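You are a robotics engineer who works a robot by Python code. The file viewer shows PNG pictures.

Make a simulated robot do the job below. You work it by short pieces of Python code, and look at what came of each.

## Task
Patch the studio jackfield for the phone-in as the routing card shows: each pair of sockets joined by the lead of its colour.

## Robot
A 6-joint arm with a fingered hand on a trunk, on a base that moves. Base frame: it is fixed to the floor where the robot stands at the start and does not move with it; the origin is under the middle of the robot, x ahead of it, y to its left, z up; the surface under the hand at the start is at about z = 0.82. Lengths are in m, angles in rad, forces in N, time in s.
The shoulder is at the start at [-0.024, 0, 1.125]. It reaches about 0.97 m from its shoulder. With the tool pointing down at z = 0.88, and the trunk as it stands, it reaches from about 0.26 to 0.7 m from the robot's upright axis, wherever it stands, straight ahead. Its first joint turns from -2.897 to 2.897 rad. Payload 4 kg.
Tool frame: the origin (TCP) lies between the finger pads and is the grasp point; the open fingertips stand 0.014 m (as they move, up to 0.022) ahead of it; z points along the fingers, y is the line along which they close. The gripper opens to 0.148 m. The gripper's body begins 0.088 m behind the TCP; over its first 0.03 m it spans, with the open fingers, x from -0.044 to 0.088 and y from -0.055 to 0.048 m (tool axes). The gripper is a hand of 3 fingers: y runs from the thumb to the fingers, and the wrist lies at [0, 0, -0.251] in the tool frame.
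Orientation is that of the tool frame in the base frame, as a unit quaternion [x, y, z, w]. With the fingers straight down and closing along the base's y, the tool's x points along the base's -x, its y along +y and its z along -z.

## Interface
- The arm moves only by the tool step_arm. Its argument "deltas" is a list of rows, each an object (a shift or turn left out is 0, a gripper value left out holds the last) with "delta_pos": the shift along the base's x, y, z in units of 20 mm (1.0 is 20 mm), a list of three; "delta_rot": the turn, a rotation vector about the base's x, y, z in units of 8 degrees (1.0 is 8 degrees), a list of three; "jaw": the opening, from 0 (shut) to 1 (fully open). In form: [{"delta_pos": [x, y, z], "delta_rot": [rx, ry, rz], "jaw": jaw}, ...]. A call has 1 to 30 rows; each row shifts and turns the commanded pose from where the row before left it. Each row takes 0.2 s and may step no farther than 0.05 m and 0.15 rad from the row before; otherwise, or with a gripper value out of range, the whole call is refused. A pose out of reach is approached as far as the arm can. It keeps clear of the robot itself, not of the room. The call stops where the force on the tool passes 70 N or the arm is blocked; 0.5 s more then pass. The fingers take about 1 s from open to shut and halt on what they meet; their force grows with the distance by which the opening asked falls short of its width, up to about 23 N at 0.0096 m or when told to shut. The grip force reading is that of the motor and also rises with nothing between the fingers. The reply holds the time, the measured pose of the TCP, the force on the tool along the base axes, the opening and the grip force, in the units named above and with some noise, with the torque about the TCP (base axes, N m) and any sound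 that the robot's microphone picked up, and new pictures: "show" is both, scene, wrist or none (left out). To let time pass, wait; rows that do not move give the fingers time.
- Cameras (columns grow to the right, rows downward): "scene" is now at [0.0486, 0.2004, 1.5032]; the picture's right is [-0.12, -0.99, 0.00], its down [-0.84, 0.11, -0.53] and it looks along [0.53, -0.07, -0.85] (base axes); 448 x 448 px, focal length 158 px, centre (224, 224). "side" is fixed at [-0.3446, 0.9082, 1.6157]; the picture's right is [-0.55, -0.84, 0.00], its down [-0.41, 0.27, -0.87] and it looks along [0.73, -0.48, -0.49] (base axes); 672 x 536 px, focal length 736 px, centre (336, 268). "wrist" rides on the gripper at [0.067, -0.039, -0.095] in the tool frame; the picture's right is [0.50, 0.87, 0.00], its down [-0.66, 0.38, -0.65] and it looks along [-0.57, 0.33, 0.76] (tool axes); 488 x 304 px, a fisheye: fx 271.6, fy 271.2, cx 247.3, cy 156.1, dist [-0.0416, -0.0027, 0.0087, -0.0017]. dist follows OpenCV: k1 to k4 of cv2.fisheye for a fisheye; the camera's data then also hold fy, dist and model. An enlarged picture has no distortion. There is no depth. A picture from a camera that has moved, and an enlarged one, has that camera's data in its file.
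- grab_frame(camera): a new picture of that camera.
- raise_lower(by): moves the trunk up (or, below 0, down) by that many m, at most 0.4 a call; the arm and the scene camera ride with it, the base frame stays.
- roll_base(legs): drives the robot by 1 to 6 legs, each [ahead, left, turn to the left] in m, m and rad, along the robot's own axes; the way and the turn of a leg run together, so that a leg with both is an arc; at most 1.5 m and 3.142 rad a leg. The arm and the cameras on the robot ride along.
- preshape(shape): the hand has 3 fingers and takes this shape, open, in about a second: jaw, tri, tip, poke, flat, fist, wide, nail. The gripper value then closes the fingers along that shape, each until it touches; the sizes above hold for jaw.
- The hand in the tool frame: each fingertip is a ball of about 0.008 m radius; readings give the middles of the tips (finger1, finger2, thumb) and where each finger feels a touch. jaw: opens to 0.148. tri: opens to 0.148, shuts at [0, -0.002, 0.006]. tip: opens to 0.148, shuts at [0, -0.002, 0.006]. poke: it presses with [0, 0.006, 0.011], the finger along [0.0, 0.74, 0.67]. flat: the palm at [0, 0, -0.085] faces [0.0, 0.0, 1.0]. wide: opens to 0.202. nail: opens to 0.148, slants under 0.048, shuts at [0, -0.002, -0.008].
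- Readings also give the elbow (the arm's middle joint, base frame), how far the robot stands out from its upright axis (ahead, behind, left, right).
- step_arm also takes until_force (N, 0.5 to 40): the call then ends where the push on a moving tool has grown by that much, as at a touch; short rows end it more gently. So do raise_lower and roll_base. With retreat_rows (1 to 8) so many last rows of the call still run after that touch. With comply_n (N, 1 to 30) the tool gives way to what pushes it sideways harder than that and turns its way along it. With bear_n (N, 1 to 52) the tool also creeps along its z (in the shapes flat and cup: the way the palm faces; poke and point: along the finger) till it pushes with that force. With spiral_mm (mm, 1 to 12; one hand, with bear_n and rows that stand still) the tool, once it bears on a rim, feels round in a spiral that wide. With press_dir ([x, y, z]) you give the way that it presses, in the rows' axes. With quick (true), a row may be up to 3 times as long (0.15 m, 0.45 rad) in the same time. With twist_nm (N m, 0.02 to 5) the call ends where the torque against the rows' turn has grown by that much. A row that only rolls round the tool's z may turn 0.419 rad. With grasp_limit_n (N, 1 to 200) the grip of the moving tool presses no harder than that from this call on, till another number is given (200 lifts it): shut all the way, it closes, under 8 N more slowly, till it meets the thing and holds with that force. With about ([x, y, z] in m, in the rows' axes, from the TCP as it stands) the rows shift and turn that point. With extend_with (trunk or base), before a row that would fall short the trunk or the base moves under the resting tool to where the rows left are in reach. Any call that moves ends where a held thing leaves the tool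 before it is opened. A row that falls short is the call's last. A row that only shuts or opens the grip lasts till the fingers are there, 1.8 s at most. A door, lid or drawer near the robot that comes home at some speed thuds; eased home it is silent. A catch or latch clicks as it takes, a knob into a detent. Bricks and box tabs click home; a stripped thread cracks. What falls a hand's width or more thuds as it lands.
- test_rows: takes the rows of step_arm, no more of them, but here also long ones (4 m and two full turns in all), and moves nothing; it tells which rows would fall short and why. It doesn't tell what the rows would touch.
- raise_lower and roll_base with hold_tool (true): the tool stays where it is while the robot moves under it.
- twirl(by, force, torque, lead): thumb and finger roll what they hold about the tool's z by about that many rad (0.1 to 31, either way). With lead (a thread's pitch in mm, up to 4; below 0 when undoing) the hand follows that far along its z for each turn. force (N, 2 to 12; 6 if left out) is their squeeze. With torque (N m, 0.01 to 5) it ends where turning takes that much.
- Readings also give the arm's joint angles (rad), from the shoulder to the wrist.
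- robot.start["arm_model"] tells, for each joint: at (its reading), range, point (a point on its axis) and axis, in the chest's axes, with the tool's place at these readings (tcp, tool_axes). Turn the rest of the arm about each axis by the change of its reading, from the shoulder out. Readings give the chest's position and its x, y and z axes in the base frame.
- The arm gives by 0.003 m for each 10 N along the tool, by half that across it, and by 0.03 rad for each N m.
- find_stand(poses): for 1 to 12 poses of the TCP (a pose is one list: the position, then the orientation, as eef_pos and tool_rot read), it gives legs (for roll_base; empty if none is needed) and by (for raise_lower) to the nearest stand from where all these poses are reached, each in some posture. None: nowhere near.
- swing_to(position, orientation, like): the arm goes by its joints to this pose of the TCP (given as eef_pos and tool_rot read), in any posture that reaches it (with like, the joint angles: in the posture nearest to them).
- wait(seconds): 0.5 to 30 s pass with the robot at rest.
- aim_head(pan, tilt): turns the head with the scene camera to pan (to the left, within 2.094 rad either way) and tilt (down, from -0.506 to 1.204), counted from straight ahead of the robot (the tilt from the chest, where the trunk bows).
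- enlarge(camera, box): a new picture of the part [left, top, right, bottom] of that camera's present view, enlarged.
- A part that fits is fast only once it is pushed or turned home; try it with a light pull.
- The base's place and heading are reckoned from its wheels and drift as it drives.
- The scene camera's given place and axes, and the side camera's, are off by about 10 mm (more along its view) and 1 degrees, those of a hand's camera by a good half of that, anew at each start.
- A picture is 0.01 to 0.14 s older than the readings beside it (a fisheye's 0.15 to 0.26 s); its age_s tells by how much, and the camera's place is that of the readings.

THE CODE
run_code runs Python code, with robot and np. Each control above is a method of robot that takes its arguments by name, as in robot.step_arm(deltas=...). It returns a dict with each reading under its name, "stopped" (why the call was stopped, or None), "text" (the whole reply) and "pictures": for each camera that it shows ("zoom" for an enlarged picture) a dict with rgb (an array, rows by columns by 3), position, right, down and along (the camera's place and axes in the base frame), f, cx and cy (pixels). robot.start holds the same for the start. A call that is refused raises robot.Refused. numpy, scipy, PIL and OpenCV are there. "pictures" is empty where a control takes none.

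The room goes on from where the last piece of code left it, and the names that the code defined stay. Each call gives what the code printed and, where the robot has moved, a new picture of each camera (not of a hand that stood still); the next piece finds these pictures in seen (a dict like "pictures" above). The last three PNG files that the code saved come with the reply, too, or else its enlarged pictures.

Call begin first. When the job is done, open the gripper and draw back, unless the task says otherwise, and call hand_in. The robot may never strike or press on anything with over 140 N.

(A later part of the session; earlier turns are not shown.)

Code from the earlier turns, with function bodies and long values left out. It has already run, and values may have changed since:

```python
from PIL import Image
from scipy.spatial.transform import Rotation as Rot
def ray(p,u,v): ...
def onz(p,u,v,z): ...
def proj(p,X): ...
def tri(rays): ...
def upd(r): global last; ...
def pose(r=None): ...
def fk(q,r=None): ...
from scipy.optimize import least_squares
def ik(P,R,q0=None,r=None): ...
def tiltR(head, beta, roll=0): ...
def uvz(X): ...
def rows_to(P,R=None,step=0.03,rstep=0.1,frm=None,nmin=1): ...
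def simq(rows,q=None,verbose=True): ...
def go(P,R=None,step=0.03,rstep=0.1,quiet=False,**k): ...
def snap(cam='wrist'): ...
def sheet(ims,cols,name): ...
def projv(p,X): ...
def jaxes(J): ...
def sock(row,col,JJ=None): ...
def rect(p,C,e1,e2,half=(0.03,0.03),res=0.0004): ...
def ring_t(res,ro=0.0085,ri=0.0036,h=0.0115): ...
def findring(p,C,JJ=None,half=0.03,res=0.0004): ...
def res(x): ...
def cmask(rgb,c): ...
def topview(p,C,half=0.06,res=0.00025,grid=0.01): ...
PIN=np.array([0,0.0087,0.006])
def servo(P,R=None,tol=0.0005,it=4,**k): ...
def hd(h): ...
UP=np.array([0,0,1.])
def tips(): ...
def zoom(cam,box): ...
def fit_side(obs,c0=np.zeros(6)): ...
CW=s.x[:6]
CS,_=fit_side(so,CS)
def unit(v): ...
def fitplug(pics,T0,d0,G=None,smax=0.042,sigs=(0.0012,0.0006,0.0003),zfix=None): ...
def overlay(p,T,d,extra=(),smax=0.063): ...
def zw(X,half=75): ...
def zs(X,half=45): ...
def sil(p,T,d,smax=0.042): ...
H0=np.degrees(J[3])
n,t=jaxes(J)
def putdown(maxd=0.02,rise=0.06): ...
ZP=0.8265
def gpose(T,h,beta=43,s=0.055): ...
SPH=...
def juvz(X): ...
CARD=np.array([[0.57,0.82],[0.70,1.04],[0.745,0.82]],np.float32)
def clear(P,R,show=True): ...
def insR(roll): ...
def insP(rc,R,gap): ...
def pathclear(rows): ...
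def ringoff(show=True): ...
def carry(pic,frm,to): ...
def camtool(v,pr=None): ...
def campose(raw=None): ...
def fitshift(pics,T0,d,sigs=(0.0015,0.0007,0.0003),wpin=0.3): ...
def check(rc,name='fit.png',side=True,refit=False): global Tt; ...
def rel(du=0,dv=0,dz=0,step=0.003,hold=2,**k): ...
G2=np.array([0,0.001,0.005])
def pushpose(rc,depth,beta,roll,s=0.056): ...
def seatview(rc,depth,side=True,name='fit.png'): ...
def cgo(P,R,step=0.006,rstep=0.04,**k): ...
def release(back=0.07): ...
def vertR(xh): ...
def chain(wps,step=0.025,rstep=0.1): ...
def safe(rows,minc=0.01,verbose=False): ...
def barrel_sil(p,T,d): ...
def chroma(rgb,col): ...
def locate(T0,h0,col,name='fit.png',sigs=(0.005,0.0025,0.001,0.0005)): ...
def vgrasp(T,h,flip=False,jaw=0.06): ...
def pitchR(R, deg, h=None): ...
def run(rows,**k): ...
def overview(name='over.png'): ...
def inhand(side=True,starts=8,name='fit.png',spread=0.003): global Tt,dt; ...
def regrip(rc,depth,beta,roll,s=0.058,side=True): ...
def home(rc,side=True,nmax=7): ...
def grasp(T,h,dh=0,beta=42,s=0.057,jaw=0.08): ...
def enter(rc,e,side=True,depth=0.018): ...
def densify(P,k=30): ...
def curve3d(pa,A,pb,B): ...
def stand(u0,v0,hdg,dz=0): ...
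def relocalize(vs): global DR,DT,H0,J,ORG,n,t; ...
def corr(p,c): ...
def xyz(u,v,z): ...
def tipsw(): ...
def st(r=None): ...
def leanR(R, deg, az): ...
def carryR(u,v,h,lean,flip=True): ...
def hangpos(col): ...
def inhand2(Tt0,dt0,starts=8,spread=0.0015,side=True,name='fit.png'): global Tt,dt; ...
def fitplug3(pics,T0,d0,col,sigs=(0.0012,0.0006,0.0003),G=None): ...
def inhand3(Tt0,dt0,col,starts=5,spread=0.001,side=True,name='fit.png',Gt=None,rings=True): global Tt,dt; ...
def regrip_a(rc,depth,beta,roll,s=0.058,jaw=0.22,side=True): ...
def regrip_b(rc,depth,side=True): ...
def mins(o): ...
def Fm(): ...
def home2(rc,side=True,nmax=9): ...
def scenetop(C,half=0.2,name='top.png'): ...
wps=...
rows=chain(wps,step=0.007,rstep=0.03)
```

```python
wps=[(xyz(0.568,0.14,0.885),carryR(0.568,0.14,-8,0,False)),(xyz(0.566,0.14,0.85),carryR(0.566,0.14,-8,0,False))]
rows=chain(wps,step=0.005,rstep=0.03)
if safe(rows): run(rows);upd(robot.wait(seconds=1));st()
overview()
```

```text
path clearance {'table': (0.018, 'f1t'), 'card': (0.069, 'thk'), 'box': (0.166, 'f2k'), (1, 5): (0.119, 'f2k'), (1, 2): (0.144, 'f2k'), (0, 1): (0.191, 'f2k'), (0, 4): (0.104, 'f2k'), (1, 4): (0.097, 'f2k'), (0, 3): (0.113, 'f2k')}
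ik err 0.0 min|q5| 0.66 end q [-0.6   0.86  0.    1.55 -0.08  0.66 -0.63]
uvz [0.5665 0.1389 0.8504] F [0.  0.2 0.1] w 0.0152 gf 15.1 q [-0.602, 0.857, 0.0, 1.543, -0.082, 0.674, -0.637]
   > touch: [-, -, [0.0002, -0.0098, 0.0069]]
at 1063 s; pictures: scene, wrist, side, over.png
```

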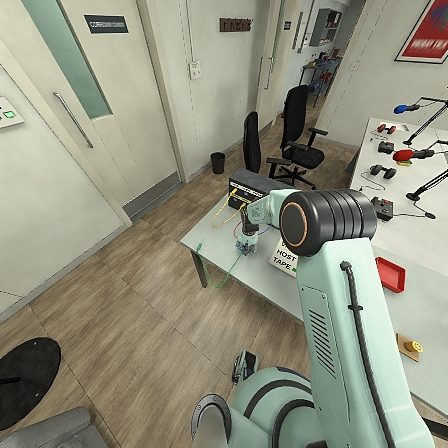

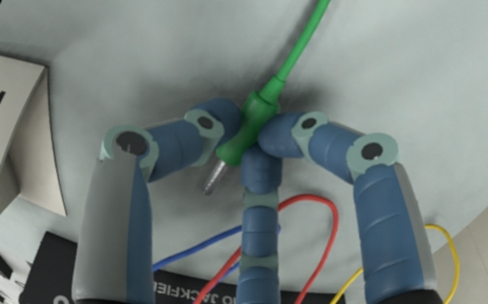

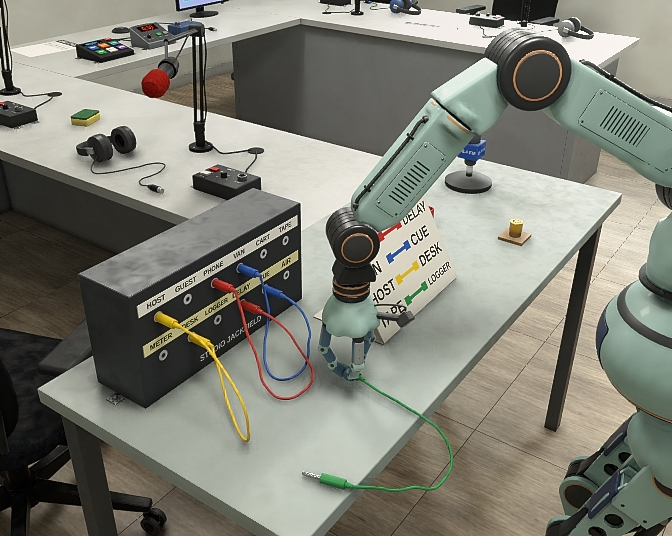

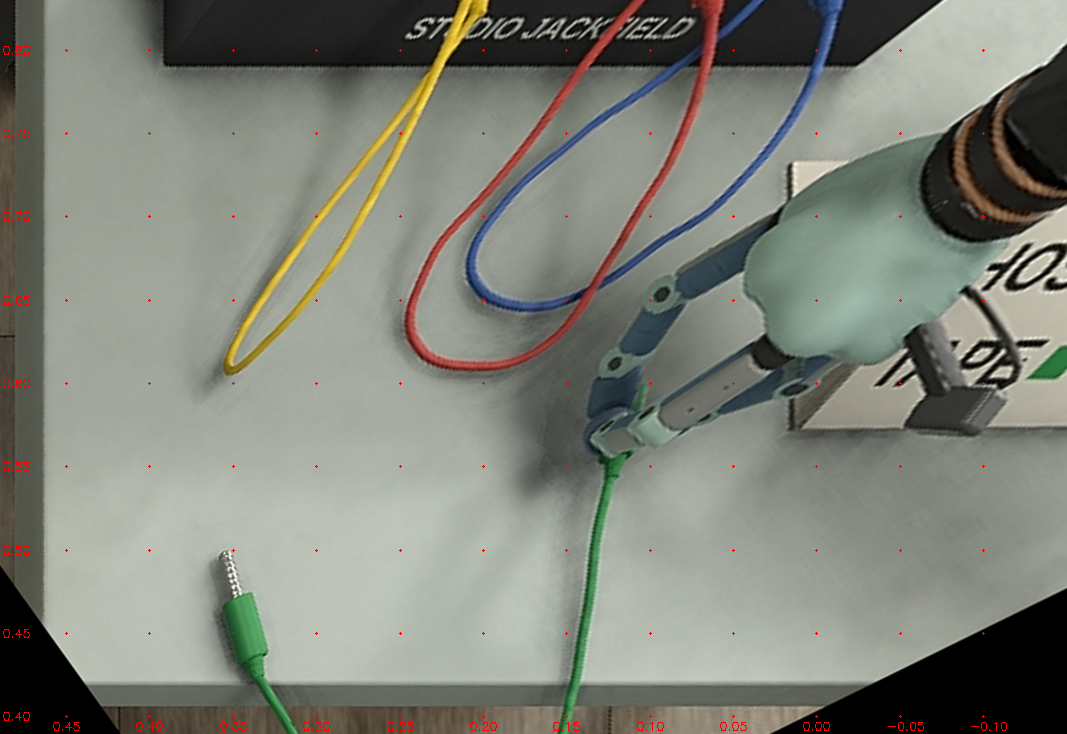

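```python
Tt=np.array([0.0,-0.028,0.055]);dt=unit(np.array([0,-0.60,0.80]))
print(CARD,G2,PIN)
RC=(0,6)
for roll in (-70,-80,-90,-100,-110,-120):
    R=insR(roll);print('roll',roll)
    for gap in (0.012,0.0,-0.014): print('   gap',gap,mins(clear(insP(RC,R,gap),R,False)))
    q,er=ik(insP(RC,R,0.0),R,np.array([-0.6,1.1,0,1.0,-1.5,1.4,-2.3]));print('   q',q.round(2),round(er,4))
    for beta in (32,42):
        print('   push',beta,mins(clear(*pushpose(RC,0.012,beta,roll,0.058),False)),mins(clear(*pushpose(RC,0.034,beta,roll,0.058),False)))
```

```text
[[0.57  0.82 ]
 [0.7   1.04 ]
 [0.745 0.82 ]] [0.    0.001 0.005] [0.     0.0087 0.006 ]
roll -70
   gap 0.012 {'card': (-0.012, 'f1d')}
   gap 0.0 {'card': (-0.011, 'f1k')}
   gap -0.014 {'card': (-0.014, 'f1k'), 'box': (0.027, 'thd')}
   q [-0.67  1.01  0.    1.5  -1.62  1.36 -1.86] 0.0
   push 32 {'card': (-0.014, 'f1k')} {'card': (-0.002, 'f1k'), 'box': (0.01, 'tht')}
   push 42 {'card': (-0.014, 'f1k'), 'box': (0.027, 'thd')} {'card': (0.0, 'f1k'), 'box': (0.005, 'thd'), (0, 4): (0.017, 'palm')}
roll -80
   gap 0.012 {'card': (-0.012, 'f1d')}
   gap 0.0 {'card': (-0.008, 'f1k')}
   gap -0.014 {'card': (-0.009, 'f1k'), 'box': (0.027, 'thd')}
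   q [-0.68  1.07  0.    1.45 -1.65  1.47 -1.98] 0.0
   push 32 {'card': (-0.014, 'f1k')} {'card': (-0.005, 'f2k'), 'box': (0.01, 'tht')}
   push 42 {'card': (-0.011, 'f1k'), 'box': (0.027, 'thd'), (0, 4): (0.026, 'palm')} {'card': (0.0, 'f1k'), 'box': (0.005, 'thd'), (0, 4): (0.011, 'palm')}
roll -90
   gap 0.012 {'card': (-0.009, 'f2d')}
   gap 0.0 {'card': (-0.009, 'f2d')}
   gap -0.014 {'card': (-0.002, 'f2d'), 'box': (0.027, 'thd'), (0, 4): (0.026, 'thb')}
   q [-0.68  1.14  0.    1.4  -1.7   1.56 -2.1 ] 0.0
   push 32 {'card': (-0.013, 'f1k')} {'card': (-0.013, 'f2k'), 'box': (0.01, 'tht'), (0, 4): (0.028, 'palm')}
   push 42 {'card': (-0.005, 'f2d'), 'box': (0.027, 'thd'), (0, 4): (0.025, 'thb')} {'card': (-0.004, 'f2k'), 'box': (0.005, 'thd'), (1, 5): (0.029, 'palm'), (0, 4): (0.008, 'palm')}
roll -100
   gap 0.012 {'card': (-0.012, 'f2d')}
   gap 0.0 {'card': (-0.012, 'f2d')}
   gap -0.014 {'card': (-0.009, 'f2k'), 'box': (0.027, 'thd')}
   q [-0.68  1.2   0.    1.37 -1.76  1.65 -2.22] 0.0
   push 32 {'card': (-0.014, 'f2k')} {'card': (-0.014, 'f2k'), 'box': (0.01, 'tht'), (1, 5): (0.027, 'palm')}
   push 42 {'card': (-0.011, 'f2k'), 'box': (0.027, 'thd'), (0, 4): (0.026, 'palm')} {'card': (-0.011, 'f2k'), 'box': (0.005, 'thd'), (1, 5): (0.018, 'palm'), (0, 4): (0.011, 'palm')}
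roll -110
   gap 0.012 {'card': (-0.014, 'f2k')}
   gap 0.0 {'card': (-0.014, 'f2k'), (1, 5): (0.029, 'thk')}
   gap -0.014 {'card': (-0.014, 'f2k'), 'box': (0.027, 'thd'), (1, 5): (0.027, 'palm'), (0, 4): (0.018, 'cam')}
   q [-0.66  1.26  0.    1.34 -1.84  1.73 -2.33] 0.0
   push 32 {'card': (-0.014, 'f2k')} {'card': (-0.014, 'f2k'), 'box': (0.01, 'tht'), (1, 5): (0.019, 'palm'), (0, 4): (0.017, 'cam')}
   push 42 {'card': (-0.014, 'f2k'), 'box': (0.027, 'thd'), (1, 5): (0.024, 'palm'), (0, 4): (0.015, 'cam')} {'card': (-0.014, 'f2k'), 'box': (0.005, 'thd'), (1, 5): (0.007, 'palm'), (0, 4): (0.004, 'cam'), (1, 4): (0.027, 'palm')}
roll -120
   gap 0.012 {'table': (0.013, 'wrist'), 'card': (-0.014, 'f2k'), (1, 5): (0.018, 'thk')}
   gap 0.0 {'table': (0.013, 'wrist'), 'card': (-0.014, 'f2k'), (1, 5): (0.016, 'thk'), (0, 4): (0.021, 'cam')}
   gap -0.014 {'table': (0.013, 'wrist'), 'card': (-0.014, 'f2k'), 'box': (0.027, 'thd'), (1, 5): (0.016, 'thk'), (0, 4): (0.008, 'cam')}
   q [-0.65  1.31  0.    1.33 -1.92  1.81 -2.45] 0.0
   push 32 {'table': (0.026, 'wrist'), 'card': (-0.014, 'f2k'), (1, 5): (0.02, 'thk'), (0, 4): (0.021, 'cam')} {'table': (0.026, 'wrist'), 'card': (-0.014, 'f2k'), 'box': (0.01, 'tht'), (1, 5): (0.014, 'palm'), (0, 4): (0.002, 'cam')}
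   push 42 {'table': (0.008, 'wrist'), 'card': (-0.014, 'f2k'), 'box': (0.027, 'thd'), (1, 5): (0.017, 'palm'), (0, 4): (0.002, 'cam')} {'table': (0.008, 'wrist'), 'card': (-0.014, 'f2k'), 'box': (0.005, 'thd'), (1, 5): (-0.002, 'palm'), (0, 4): (-0.016, 'cam'), (1, 4): (0.025, 'palm')}
at 1063 s; pictures: none, as the robot has not moved
```

```python
p,_=pose()
run(rows_to(p-0.022*UP,step=0.0015),until_force=1.5);st()
upd(robot.step_arm(deltas=[{'jaw':0.19},{},{},{}]));upd(robot.wait(seconds=1.5));st()
overview()
```

```text
STOPPED stopped in row 11: the force on the tool changed by as much as was asked; the commanded po
uvz [0.5666 0.1385 0.8372] F [ 0.3 -0.3  1.4] w 0.015 gf 15.1 q [-0.6, 0.885, 0.0, 1.532, -0.084, 0.656, -0.637]
   > touch: [-, -, [0.0006, -0.0103, 0.0074]]
   > stopped in row 11: the force on the tool changed by as much as was asked; the commanded pose now lies on the row's line, as far al
uvz [0.5664 0.1385 0.8375] F [ 0.1 -0.1  0.1] w 0.0278 gf 0.1 q [-0.6, 0.885, 0.0, 1.534, -0.084, 0.654, -0.637]
at 1069 s; pictures: scene, wrist, side, over.png
```

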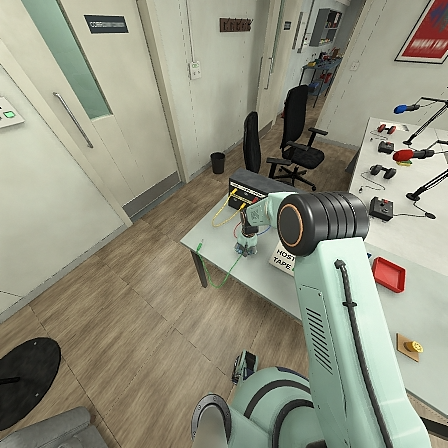

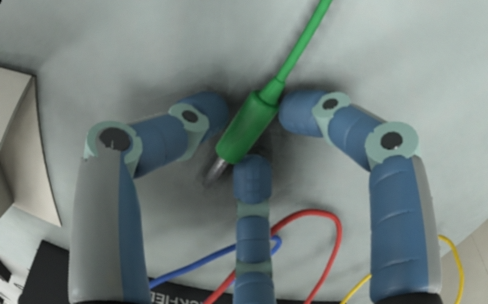

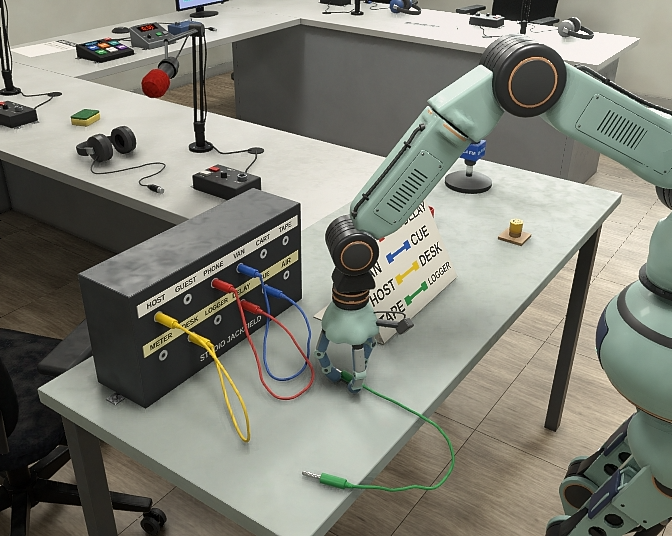

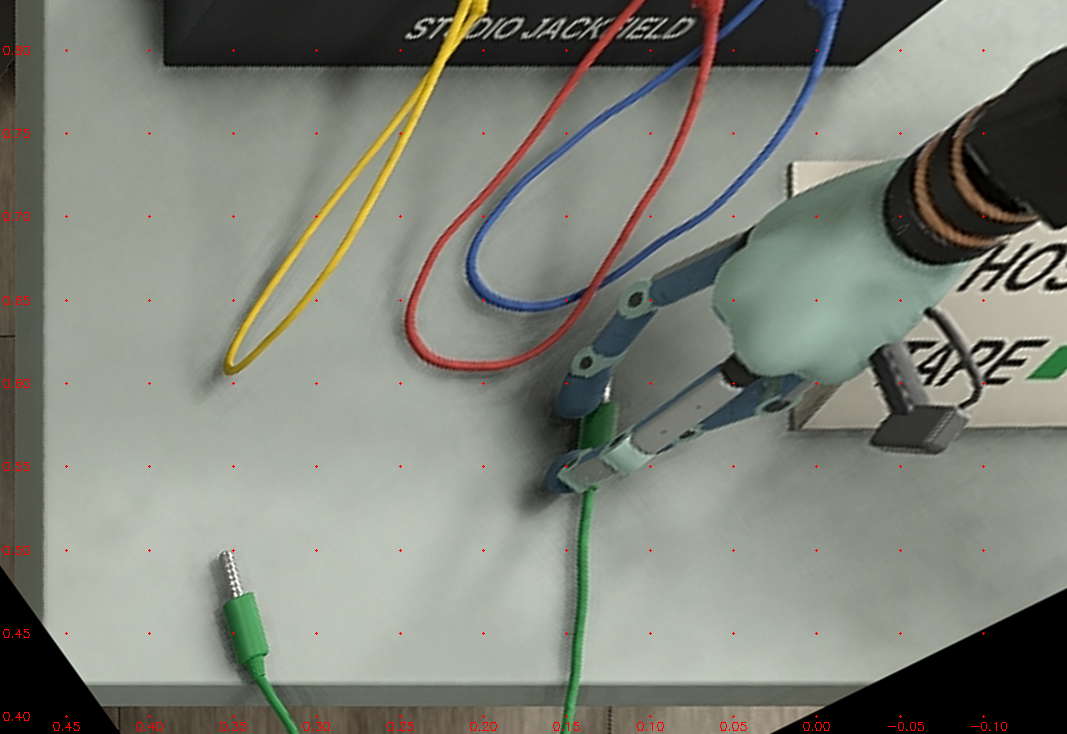

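```python
upd(robot.step_arm(deltas=[{'jaw':0.25},{},{}]))
p,_=pose();run(rows_to(p+0.10*UP,step=0.012));st()
VE=0.016
def fing(jaw):
    # spheres along the three fingers for a given opening
    o=max(0,(jaw-0.08))*0.148*0.52;out=[]
    for nm,dirv in (('f1',np.array([0.866,0.5,0])),('f2',np.array([-0.866,0.5,0])),('th',np.array([0,-1.,0]))):
        pts=[(0.012+o,0.003,0.009),(0.030+o*0.9,-0.013,0.012),(0.050+o*0.6,-0.043,0.014),(0.038,-0.088,0.013)]
        for a,b in zip(pts[:-1],pts[1:]):
            for s_ in np.linspace(0,1,6):
                r_,z_,rad=np.array(a)*(1-s_)+np.array(b)*s_;out.append((nm,dirv*r_+np.array([0,0,z_]),rad))
    return out
def cardclear(P,R,jaw=0.08):
    A=np.array([0.570,0.82]);B=np.array([0.699,1.038]);best=(9,'')
    for nm,c,r_ in fing(jaw)+[s_ for s_ in SPH if s_[0] in ('cam','palm','w1','w2','wrist')]:
        u,v,z=juvz(P+R.apply(c));X=np.array([u,z]);s_=np.clip((X-A)@(B-A)/((B-A)@(B-A)),0,1)
        d=np.hypot(max(0,np.linalg.norm(X-A-s_*(B-A))-0.003),max(0,v-VE))-r_
        if d<best[0]: best=(round(float(d),4),nm,round(float(c[2]),3))
    return best
for roll in (-85,-90,-95,-100,-105,-110):
    R=insR(roll)
    print(roll,'ins',[cardclear(insP(RC,R,g_),R) for g_ in (0.02,0.012,0.0,-0.014)])
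    for beta in (32,37,42): print('     push',beta,cardclear(*pushpose(RC,0.012,beta,roll,0.058),0.21),cardclear(*pushpose(RC,0.032,beta,roll,0.058),0.21),{k:v for k,v in mins(clear(*pushpose(RC,0.034,beta,roll,0.058),False)).items() if k!='card'})
```

```text
uvz [0.5651 0.138  0.9359] F [ 0.1  0.3 -0.5] w 0.0362 gf 0.0 q [-0.611, 0.7, 0.0, 1.557, -0.072, 0.817, -0.644]
-85 ins [(-0.0031, 'f1', -0.025), (-0.0019, 'f1', -0.025), (-0.0005, 'f1', -0.037), (0.002, 'f1', -0.043)]
     push 32 (-0.0135, 'f1', -0.043) (0.0009, 'f1', -0.052) {'box': (0.01, 'tht'), (0, 4): (0.029, 'palm')}
     push 37 (-0.0088, 'f1', -0.043) (0.0043, 'f1', -0.043) {'box': (0.008, 'thd'), (0, 4): (0.019, 'palm')}
     push 42 (-0.004, 'f1', -0.043) (0.0066, 'f1', -0.043) {'box': (0.005, 'thd'), (0, 4): (0.009, 'palm')}
-90 ins [(-0.0005, 'f1', -0.019), (0.0009, 'f1', -0.025), (0.0031, 'f1', -0.037), (0.0058, 'f1', -0.043)]
     push 32 (-0.0093, 'f1', -0.043) (0.0034, 'f1', -0.052) {'box': (0.01, 'tht'), (0, 4): (0.028, 'palm')}
     push 37 (-0.0045, 'f1', -0.043) (0.0061, 'f1', -0.043) {'box': (0.008, 'thd'), (0, 4): (0.018, 'palm')}
     push 42 (0.0001, 'f1', -0.037) (0.0093, 'f1', -0.043) {'box': (0.005, 'thd'), (1, 5): (0.029, 'palm'), (0, 4): (0.008, 'palm')}
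-95 ins [(0.0019, 'f1', -0.019), (0.0037, 'f1', -0.025), (0.0065, 'f1', -0.037), (0.0096, 'f1', -0.043)]
     push 32 (-0.0051, 'f1', -0.043) (0.0057, 'f1', -0.043) {'box': (0.01, 'tht'), (0, 4): (0.029, 'palm')}
     push 37 (-0.0003, 'f1', -0.043) (0.0087, 'f1', -0.043) {'box': (0.008, 'thd'), (1, 5): (0.027, 'palm'), (0, 4): (0.019, 'palm')}
     push 42 (0.0038, 'f1', -0.037) (0.0125, 'f1', -0.043) {'box': (0.005, 'thd'), (1, 5): (0.024, 'palm'), (0, 4): (0.009, 'palm')}
-100 ins [(0.0044, 'f1', -0.019), (0.0065, 'f1', -0.025), (0.0098, 'f1', -0.031), (0.0133, 'f1', -0.043)]
     push 32 (-0.0009, 'f1', -0.043) (0.0082, 'f1', -0.043) {'box': (0.01, 'tht'), (1, 5): (0.027, 'palm')}
     push 37 (0.0034, 'f1', -0.037) (0.0119, 'f1', -0.043) {'box': (0.008, 'thd'), (1, 5): (0.022, 'palm'), (0, 4): (0.02, 'palm')}
     push 42 (0.0075, 'f1', -0.037) (0.016, 'f1', -0.043) {'box': (0.005, 'thd'), (1, 5): (0.018, 'palm'), (0, 4): (0.011, 'palm')}
-105 ins [(0.0068, 'f1', -0.019), (0.0092, 'f1', -0.025), (0.0128, 'f1', -0.031), (0.0168, 'f1', -0.043)]
     push 32 (0.003, 'f1', -0.037) (0.0113, 'f1', -0.043) {'box': (0.01, 'tht'), (1, 5): (0.023, 'palm'), (0, 4): (0.026, 'cam')}
     push 37 (0.0071, 'f1', -0.037) (0.0153, 'f1', -0.043) {'box': (0.008, 'thd'), (1, 5): (0.017, 'palm'), (0, 4): (0.019, 'cam')}
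     push 42 (0.0113, 'f1', -0.037) (0.0196, 'f1', -0.043) {'box': (0.005, 'thd'), (1, 5): (0.013, 'palm'), (0, 4): (0.013, 'palm')}
-110 ins [(0.0064, 'f2', -0.052), (0.0115, 'f2', -0.061), (0.0157, 'f1', -0.031), (0.0202, 'f1', -0.043)]
     push 32 (0.0067, 'f1', -0.037) (0.0105, 'palm', -0.11) {'box': (0.01, 'tht'), (1, 5): (0.019, 'palm'), (0, 4): (0.017, 'cam')}
     push 37 (0.0108, 'f1', -0.037) (0.0188, 'f1', -0.043) {'box': (0.008, 'thd'), (1, 5): (0.013, 'palm'), (0, 4): (0.009, 'cam')}
     push 42 (0.0149, 'f1', -0.031) (0.0233, 'f1', -0.043) {'box': (0.005, 'thd'), (1, 5): (0.007, 'palm'), (0, 4): (0.004, 'cam'), (1, 4): (0.027, 'palm')}
at 1072 s; pictures: scene, wrist, side
```

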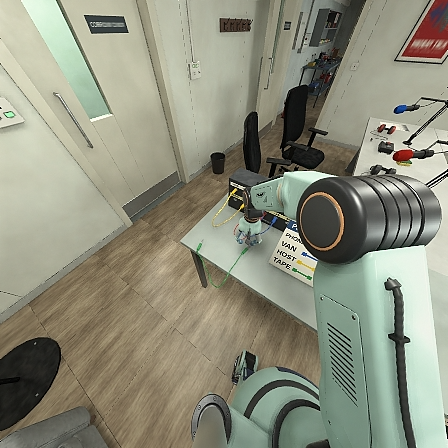

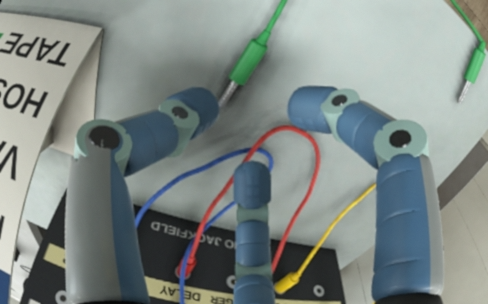

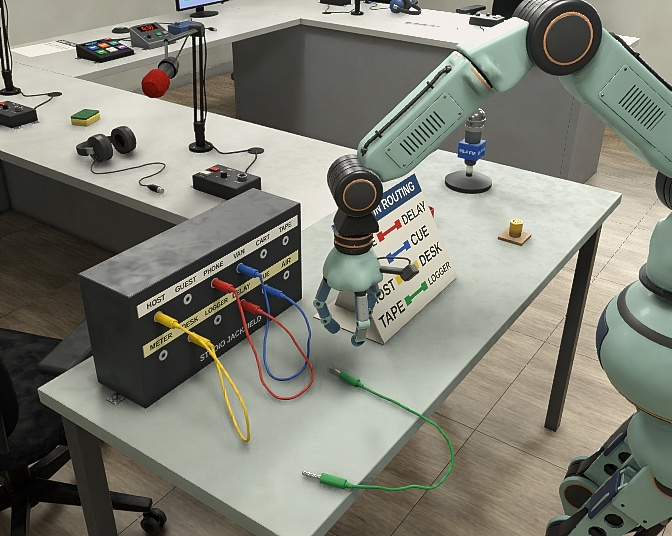

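```python
def safe2(rows,jaw=0.08,minc=0.004):
    p,R=pose();best={};bc=(9,)
    for rw in rows:
        p=p+np.array(rw.get('delta_pos',[0,0,0]))*0.02;R=Rot.from_rotvec(np.array(rw.get('delta_rot',[0,0,0]))*np.radians(8))*R
        for k,x in clear(p,R,False).items():
            if k!='card' and (k not in best or x[0]<best[k][0]): best[k]=x
        c=cardclear(p,R,jaw)
        if c[0]<bc[0]: bc=c
    o=simq(rows,verbose=False)
    print('card',bc,{k:v for k,v in best.items() if v[0]<0.04},'ik',o[:,-1].max().round(4),'end q',o[-1,:7].round(2),'min|q5|',np.abs(o[:,5]).min().round(2))
    return bc[0]>minc and min(x[0] for x in best.values())>minc and o[:,-1].max()<1e-3
ROLL=-105;R=insR(ROLL)
upd(robot.step_arm(deltas=[{'jaw':0.10},{},{}]))
rows=chain([(xyz(0.57,0.15,1.0),tiltR(H0,55,0)),(xyz(0.58,0.13,1.0),insR(-40)),(xyz(0.60,0.10,0.99),insR(-80)),(xyz(0.63,0.08,0.98),R),(insP(RC,R,0.03)+0.025*t,R)],step=0.015,rstep=0.09)
if safe2(rows,0.10):
    run(rows);upd(robot.wait(seconds=0.5));st();dl=ringoff()
    z_=zoom('side',[230,170,430,330]);Image.fromarray(z_['rgb']).save('z.png')
```

```text
card (0.0205, 'f2', -0.043) {(0, 4): (0.026, 'thk')} ik 0.0 end q [-0.74  1.24  0.    1.35 -1.74  1.73 -2.28] min|q5| 0.61
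uvz [0.7034 0.0521 0.9709] F [-0.1  0.6  0.2] w 0.0142 gf 0.0 q [-0.737, 1.234, 0.0, 1.356, -1.738, 1.73, -2.272]
rings [(0, 5), (0, 6)] hand offset mm [ 0.23 -0.56 -1.05] rms px 0.09
at 1085 s; pictures: scene, wrist, side, z.png
```

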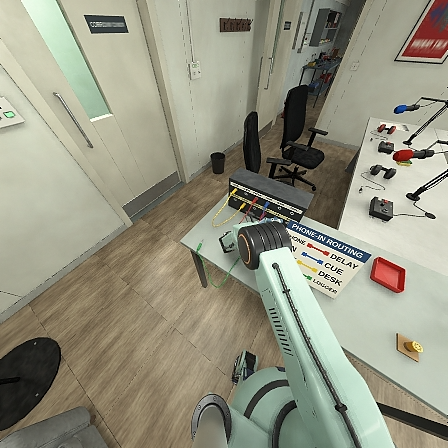

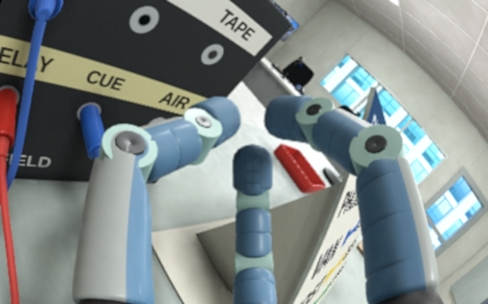

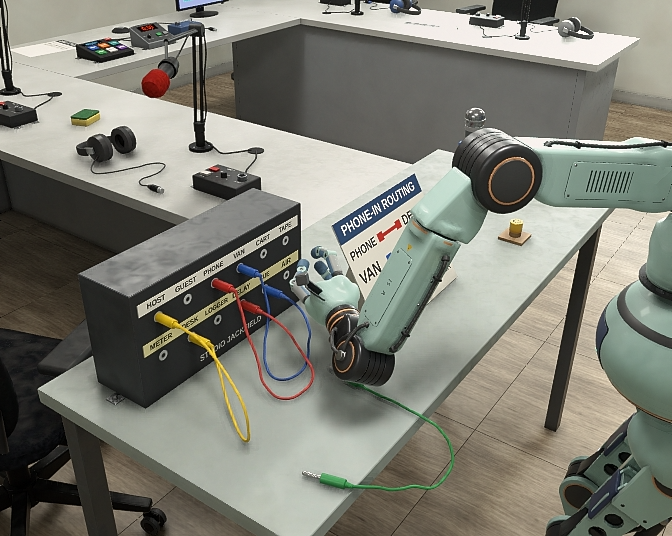

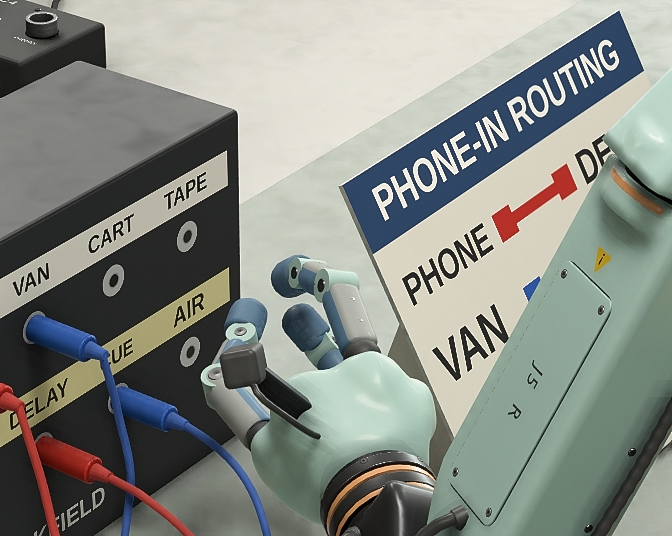

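```python
zc=corr(z_,CS)
wz=corr(zoom('wrist',[320,50,440,170]),CW);Image.fromarray(wz['rgb']).save('z.png')
for X in (xyz(0.697,0.016,1.035),xyz(0.697,0.006,1.035)): print(projv(zc,X),projv(wz,X-dl))
```

```text
[330.7371 183.1284] [178.931  179.8239]
[341.6355 176.4417] [183.4538 197.4994]
at 1085 s; pictures: z.png
```

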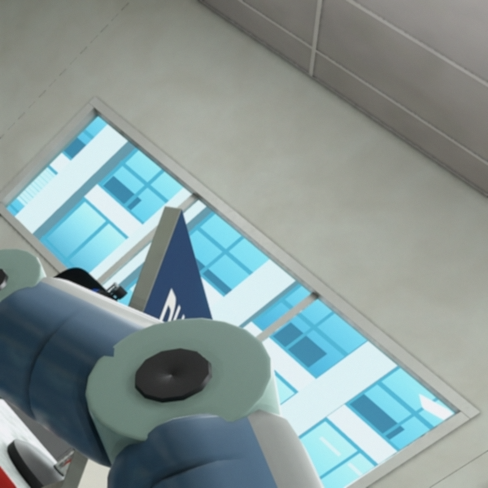

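```python
s_=least_squares(lambda x: np.r_[projv(zc,xyz(*x))-[343,186],projv(wz,xyz(*x)-dl)-[182,210]],[0.697,0.01,1.035]);print(s_.x,s_.fun)
T=xyz(0.614,0.128,ZP);h=H0-7
Pg,Rg=gpose(T,h,beta=43,s=0.056)
rows=chain([(xyz(0.63,0.08,0.98),R),(xyz(0.60,0.10,0.99),insR(-80)),(xyz(0.58,0.13,1.0),insR(-40)),(Pg+0.11*UP,Rg),(Pg+0.028*UP,Rg)],step=0.015,rstep=0.09)
if safe2(rows,0.10):
    run(rows);upd(robot.step_arm(deltas=[{'jaw':0.25},{},{}]));st();upd(robot.wait(seconds=0.5));T,h=locate(T,h,'green')
```

```text
[0.6939 0.0104 1.0325] [-1.5069 -0.9015  0.1907  0.583 ]
card (0.0205, 'f2', -0.037) {'table': (0.031, 'f1t'), (0, 4): (0.033, 'thk')} ik 0.0 end q [-0.9   0.86  0.    1.92 -1.7   0.81 -0.43] min|q5| 0.8
uvz [0.5605 0.1367 0.8675] F [-0.1 -0.   0.1] w 0.0359 gf 0.1 q [-0.901, 0.859, 0.0, 1.916, -1.698, 0.81, -0.438]
plug tip uvz [0.6163 0.1221 0.8265] rel heading -8.2 cost -0.56
at 1095 s; pictures: scene, wrist, side, fit.png
```

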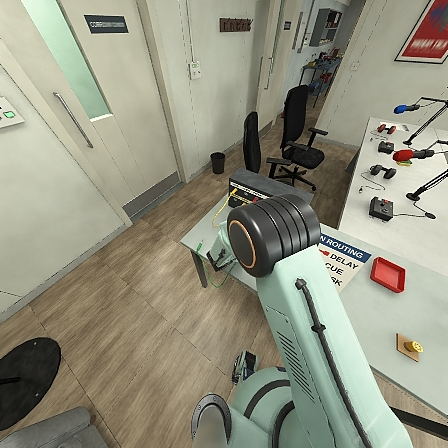

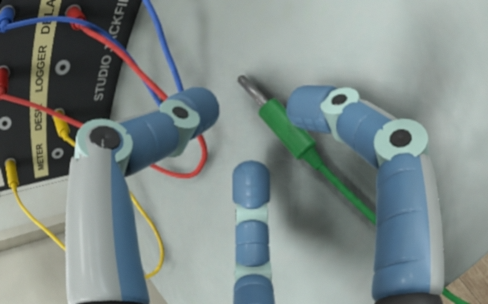

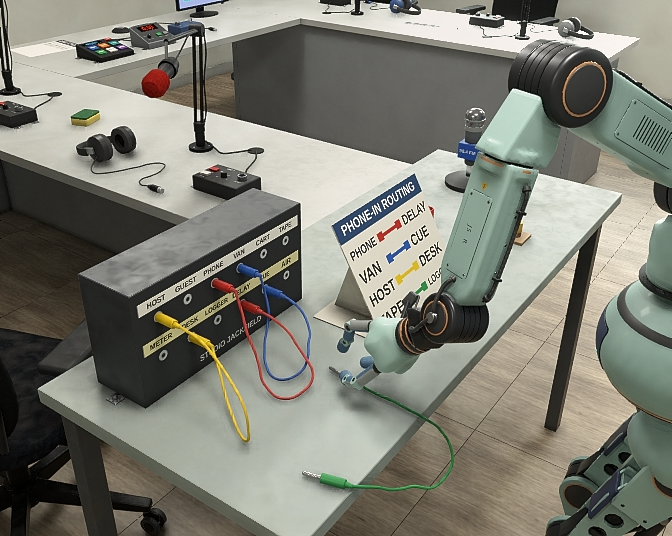

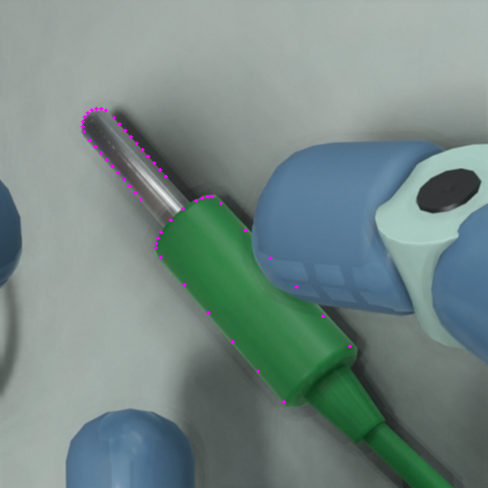

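```python
VE=0.012
ok=grasp(T,h)
if ok: inhand3([0,-0.029,0.054],[0,-0.62,0.78],'green',rings=False,side=False,Gt=[0,0.0065,0.006])
```

```text
lateral err mm [ 0.0972 -0.0794  0.    ]
STOPPED stopped in row 7: the force on the tool changed by as much as was asked; the commanded pos
[0.8283 0.8286 0.857 ]
uvz [0.5591 0.1379 0.8384] F [ 0.2 -0.   0.1] w 0.0177 gf 0.1 q [-0.908, 0.941, 0.0, 1.873, -1.714, 0.833, -0.384]
   > touch: [[0.0139, 0.0128, 0.01], [-0.0153, 0.0129, 0.0109], -]
   > stopped in row 3: the held thing left the tool; the commanded pose is now the measured one
w 0.0177 gf 0.1 tips [[0.015, 0.0086, 0.0059], [-0.0146, 0.0076, 0.0062], [-0.0009, -0.0172, 0.0063]] r [0.0173 0.0165 0.0172]
uvz [0.5586 0.1375 0.8368] F [ 0.1 -0.1  0.4] w 0.0159 gf 9.7 q [-0.908, 0.942, 0.0, 1.873, -1.716, 0.833, -0.384]
   > touch: [[0.0062, 0.0047, 0.0058], [-0.0065, 0.0049, 0.0056], [0.0002, -0.0036, 0.0067]]
w 0.0159 gf 9.7 tips [[0.0136, 0.005, 0.0054], [-0.0129, 0.0042, 0.005], [0.0001, -0.0088, 0.0022]] r [0.0145 0.0136 0.0088]
uvz [0.5588 0.1379 0.8557] F [-0.2  0.1  0. ] w 0.0159 gf 9.1 q [-0.909, 0.899, 0.0, 1.888, -1.689, 0.831, -0.417]
   > touch: [[0.0075, 0.0046, 0.0055], [-0.0069, 0.0047, 0.0052], [0.0003, -0.0039, 0.0069]]
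w 0.0159 gf 9.1 tips [[0.0136, 0.005, 0.0054], [-0.013, 0.005, 0.0048], [0.0, -0.0099, 0.0028]] r [0.0145 0.0139 0.0099]
[ 0.0021 -0.0307  0.0539] [ 0.0043 -0.6026  0.798 ] -0.995
[ 0.0021 -0.0307  0.0539] [ 0.004  -0.6022  0.7983] -0.995
[ 0.002  -0.0307  0.0543] [ 0.0072 -0.6049  0.7963] -0.992
[ 0.0021 -0.0307  0.054 ] [ 0.0043 -0.6026  0.798 ] -0.997
[ 0.0021 -0.0307  0.054 ] [ 0.0036 -0.602   0.7985] -0.995
tip tool [ 0.0021 -0.0307  0.054 ] d tool [ 0.0043 -0.6026  0.798 ] | d uvz [ 0.9854 -0.1458 -0.088 ] cost -1.0 tip-sock [-175.2462  108.7425 -132.0618]
at 1107 s; pictures: scene, wrist, side, fit.png
```

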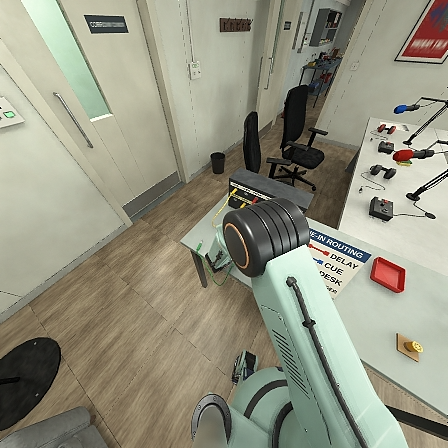

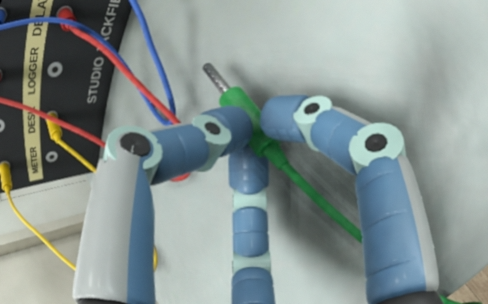

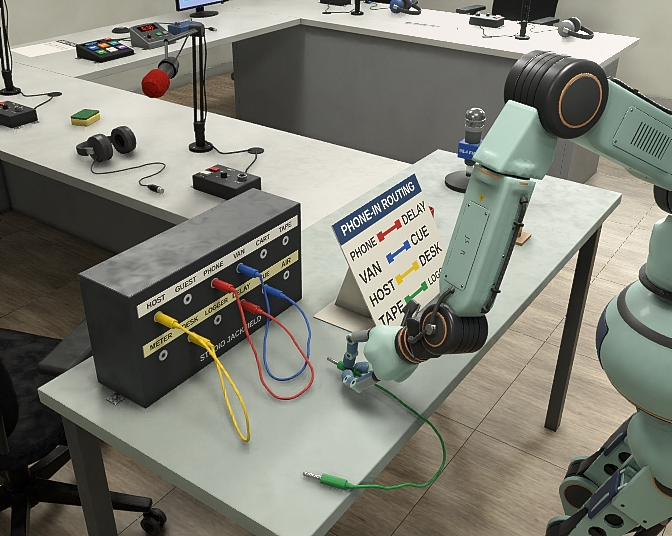

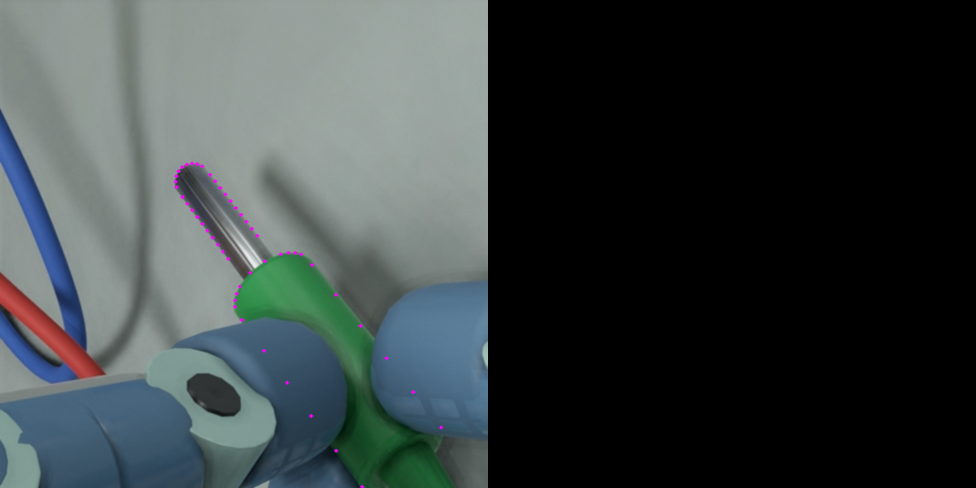

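```python
R=insR(ROLL);p,R0=pose()
rows=chain([(xyz(0.575,0.135,0.90),R0),(xyz(0.61,0.125,0.975),insR(-15)),(xyz(0.635,0.10,0.985),insR(-55))],step=0.007,rstep=0.05)
if safe2(rows):
    run(rows);st();tips();overview()
```

```text
card (0.0726, 'f1', -0.0) {'table': (0.027, 'f2t')} ik 0.0 end q [-0.88  0.9   0.    1.61 -1.42  1.33 -1.65] min|q5| 0.81
uvz [0.6353 0.0994 0.982 ] F [0.1 0.4 0.1] w 0.0147 gf 8.3 q [-0.876, 0.901, 0.0, 1.614, -1.422, 1.323, -1.651]
   > touch: [[0.0068, 0.0048, 0.0042], [-0.0066, 0.0046, 0.0052], [-0.0002, -0.0026, 0.007]]
w 0.0147 gf 8.3 tips [[0.0134, 0.0054, 0.0053], [-0.0119, 0.0047, 0.0053], [-0.0003, -0.0098, 0.0031]] r [0.0144 0.0128 0.0098]
at 1114 s; pictures: scene, wrist, side, over.png
```

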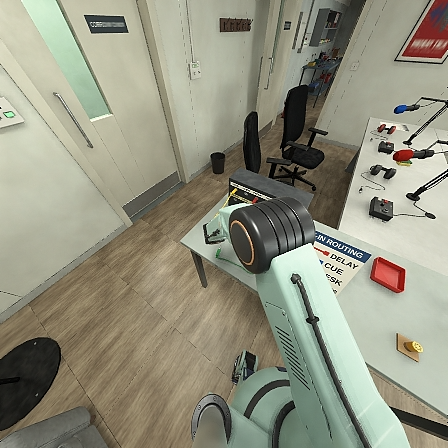

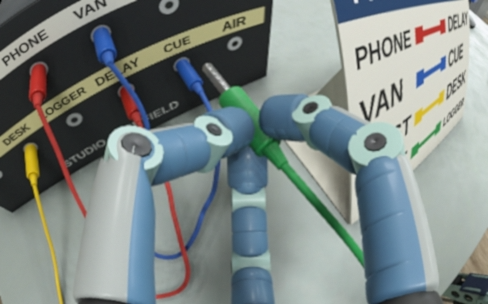

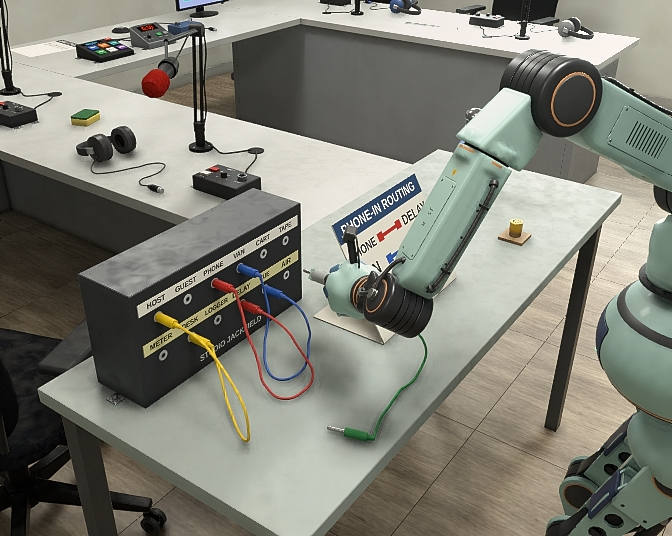

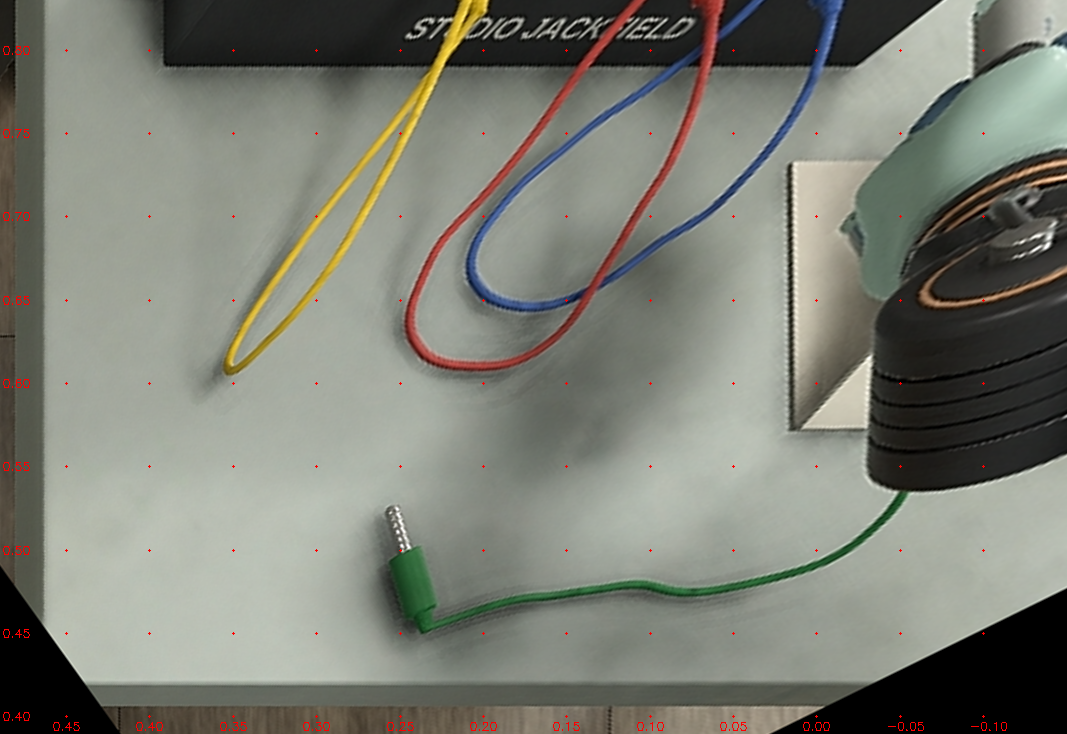

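```python
rows=chain([(xyz(0.645,0.085,0.98),insR(-85)),(xyz(0.66,0.07,0.975),R),(insP(RC,R,0.022)+0.02*t,R)],step=0.006,rstep=0.05)
if safe2(rows):
    run(rows);st();tips();upd(robot.wait(seconds=0.5));e,d=inhand3(Tt,dt,'green')
```

```text
card (0.0207, 'f2', -0.043) {(0, 4): (0.028, 'thk')} ik 0.0 end q [-0.72  1.23  0.    1.36 -1.75  1.72 -2.28] min|q5| 1.35
uvz [0.7099 0.0458 0.9714] F [-0.4 -0.1 -0.4] w 0.016 gf 8.4 q [-0.719, 1.232, 0.0, 1.36, -1.754, 1.723, -2.274]
   > touch: [[0.0072, 0.0057, 0.0053], [-0.0068, 0.0042, 0.0046], [-0.0016, -0.0027, 0.0061]]
w 0.016 gf 8.4 tips [[0.0134, 0.0054, 0.0053], [-0.0134, 0.005, 0.0054], [-0.0006, -0.008, 0.0014]] r [0.0144 0.0143 0.008 ]
rings [(0, 5), (0, 6)] hand offset mm [-0.91 -0.16 -2.14] rms px 0.09
[ 0.0017 -0.03    0.0561] [ 0.0207 -0.593   0.805 ] -1.657
[ 0.0017 -0.03    0.0561] [ 0.0208 -0.5931  0.8049] -1.657
[ 0.0017 -0.03    0.0561] [ 0.0207 -0.5929  0.805 ] -1.657
[ 0.0017 -0.03    0.0561] [ 0.0207 -0.5929  0.805 ] -1.658
[ 0.0017 -0.03    0.0561] [ 0.0211 -0.5933  0.8047] -1.657
tip tool [ 0.0017 -0.03    0.0561] d tool [ 0.0207 -0.5929  0.805 ] | d uvz [ 0.9998 -0.0046  0.0213] cost -1.66 tip-sock [-21.9663  18.6506   0.024 ]
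at 1122 s; pictures: scene, wrist, side, fit.png
```

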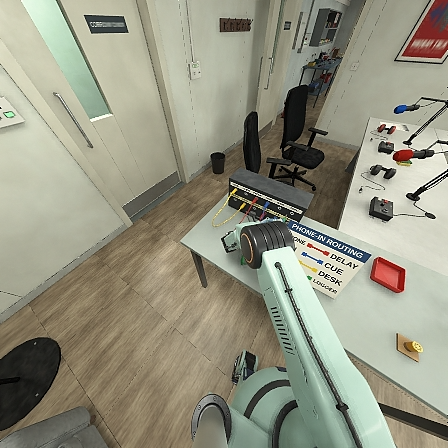

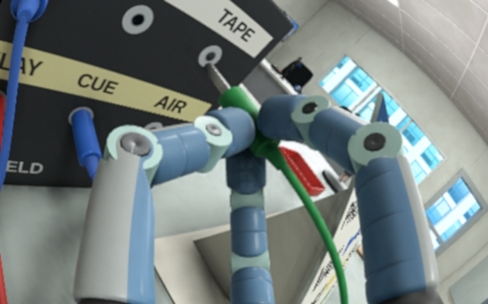

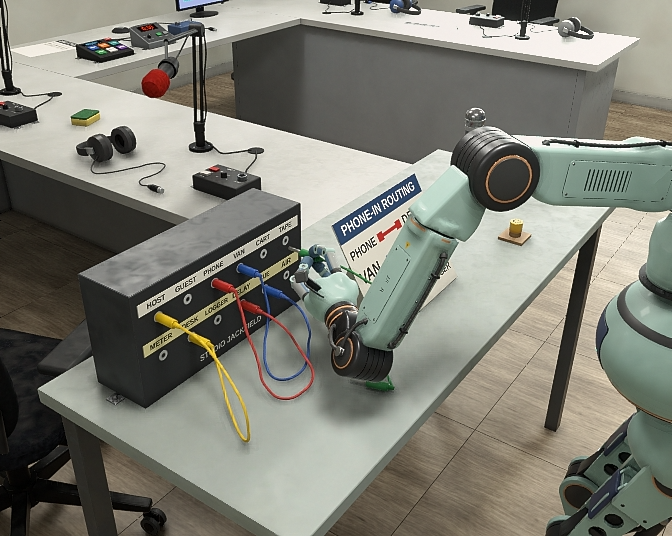

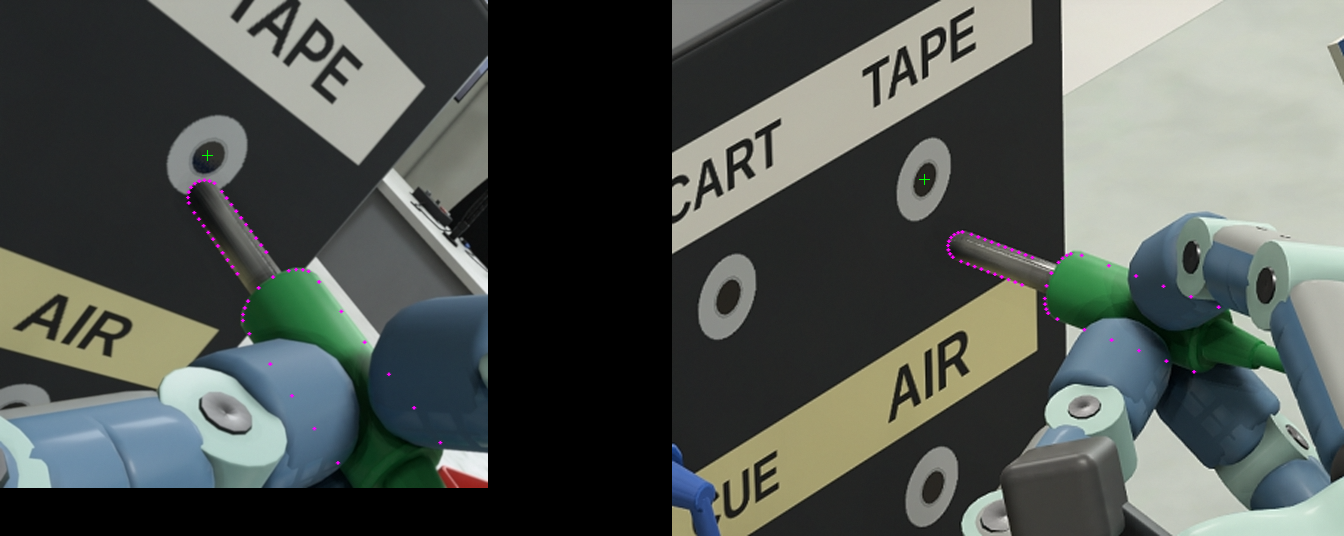

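```python
E=uvz(e)
rel(-0.007-E[0],-E[1],-E[2],step=0.003,until_force=3);st();upd(robot.wait(seconds=0.5))
e,d=inhand3(Tt,dt,'green',starts=3)
p,Rr=campose();print(cardclear(p,Rr))
z_=zoom('side',[270,190,430,320]);Image.fromarray(z_['rgb']).save('z.png')
```

```text
uvz [0.7231 0.0275 0.9707] F [-0.1  0.4 -0.3] w 0.0154 gf 7.6 q [-0.682, 1.223, 0.0, 1.384, -1.784, 1.707, -2.257]
   > touch: [[0.0068, 0.0059, 0.006], [-0.0072, 0.0056, 0.0047], [-0.0003, -0.0031, 0.0063]]
rings [(0, 5), (0, 6)] hand offset mm [ 0.5  -1.25 -1.59] rms px 0.05
[ 0.0019 -0.0287  0.0565] [ 0.0261 -0.5935  0.8044] -1.612
[ 0.0018 -0.0286  0.0566] [ 0.025  -0.5923  0.8053] -1.612
[ 0.0017 -0.0287  0.0567] [ 0.0244 -0.5941  0.804 ] -1.613
tip tool [ 0.0017 -0.0287  0.0567] d tool [ 0.0244 -0.5941  0.804 ] | d uvz [ 0.9997 -0.0025  0.0258] cost -1.61 tip-sock [-9.4835 -0.9775 -0.1257]
(0.0137, 'f1', -0.025)
at 1125 s; pictures: scene, wrist, side, fit.png, z.png
```

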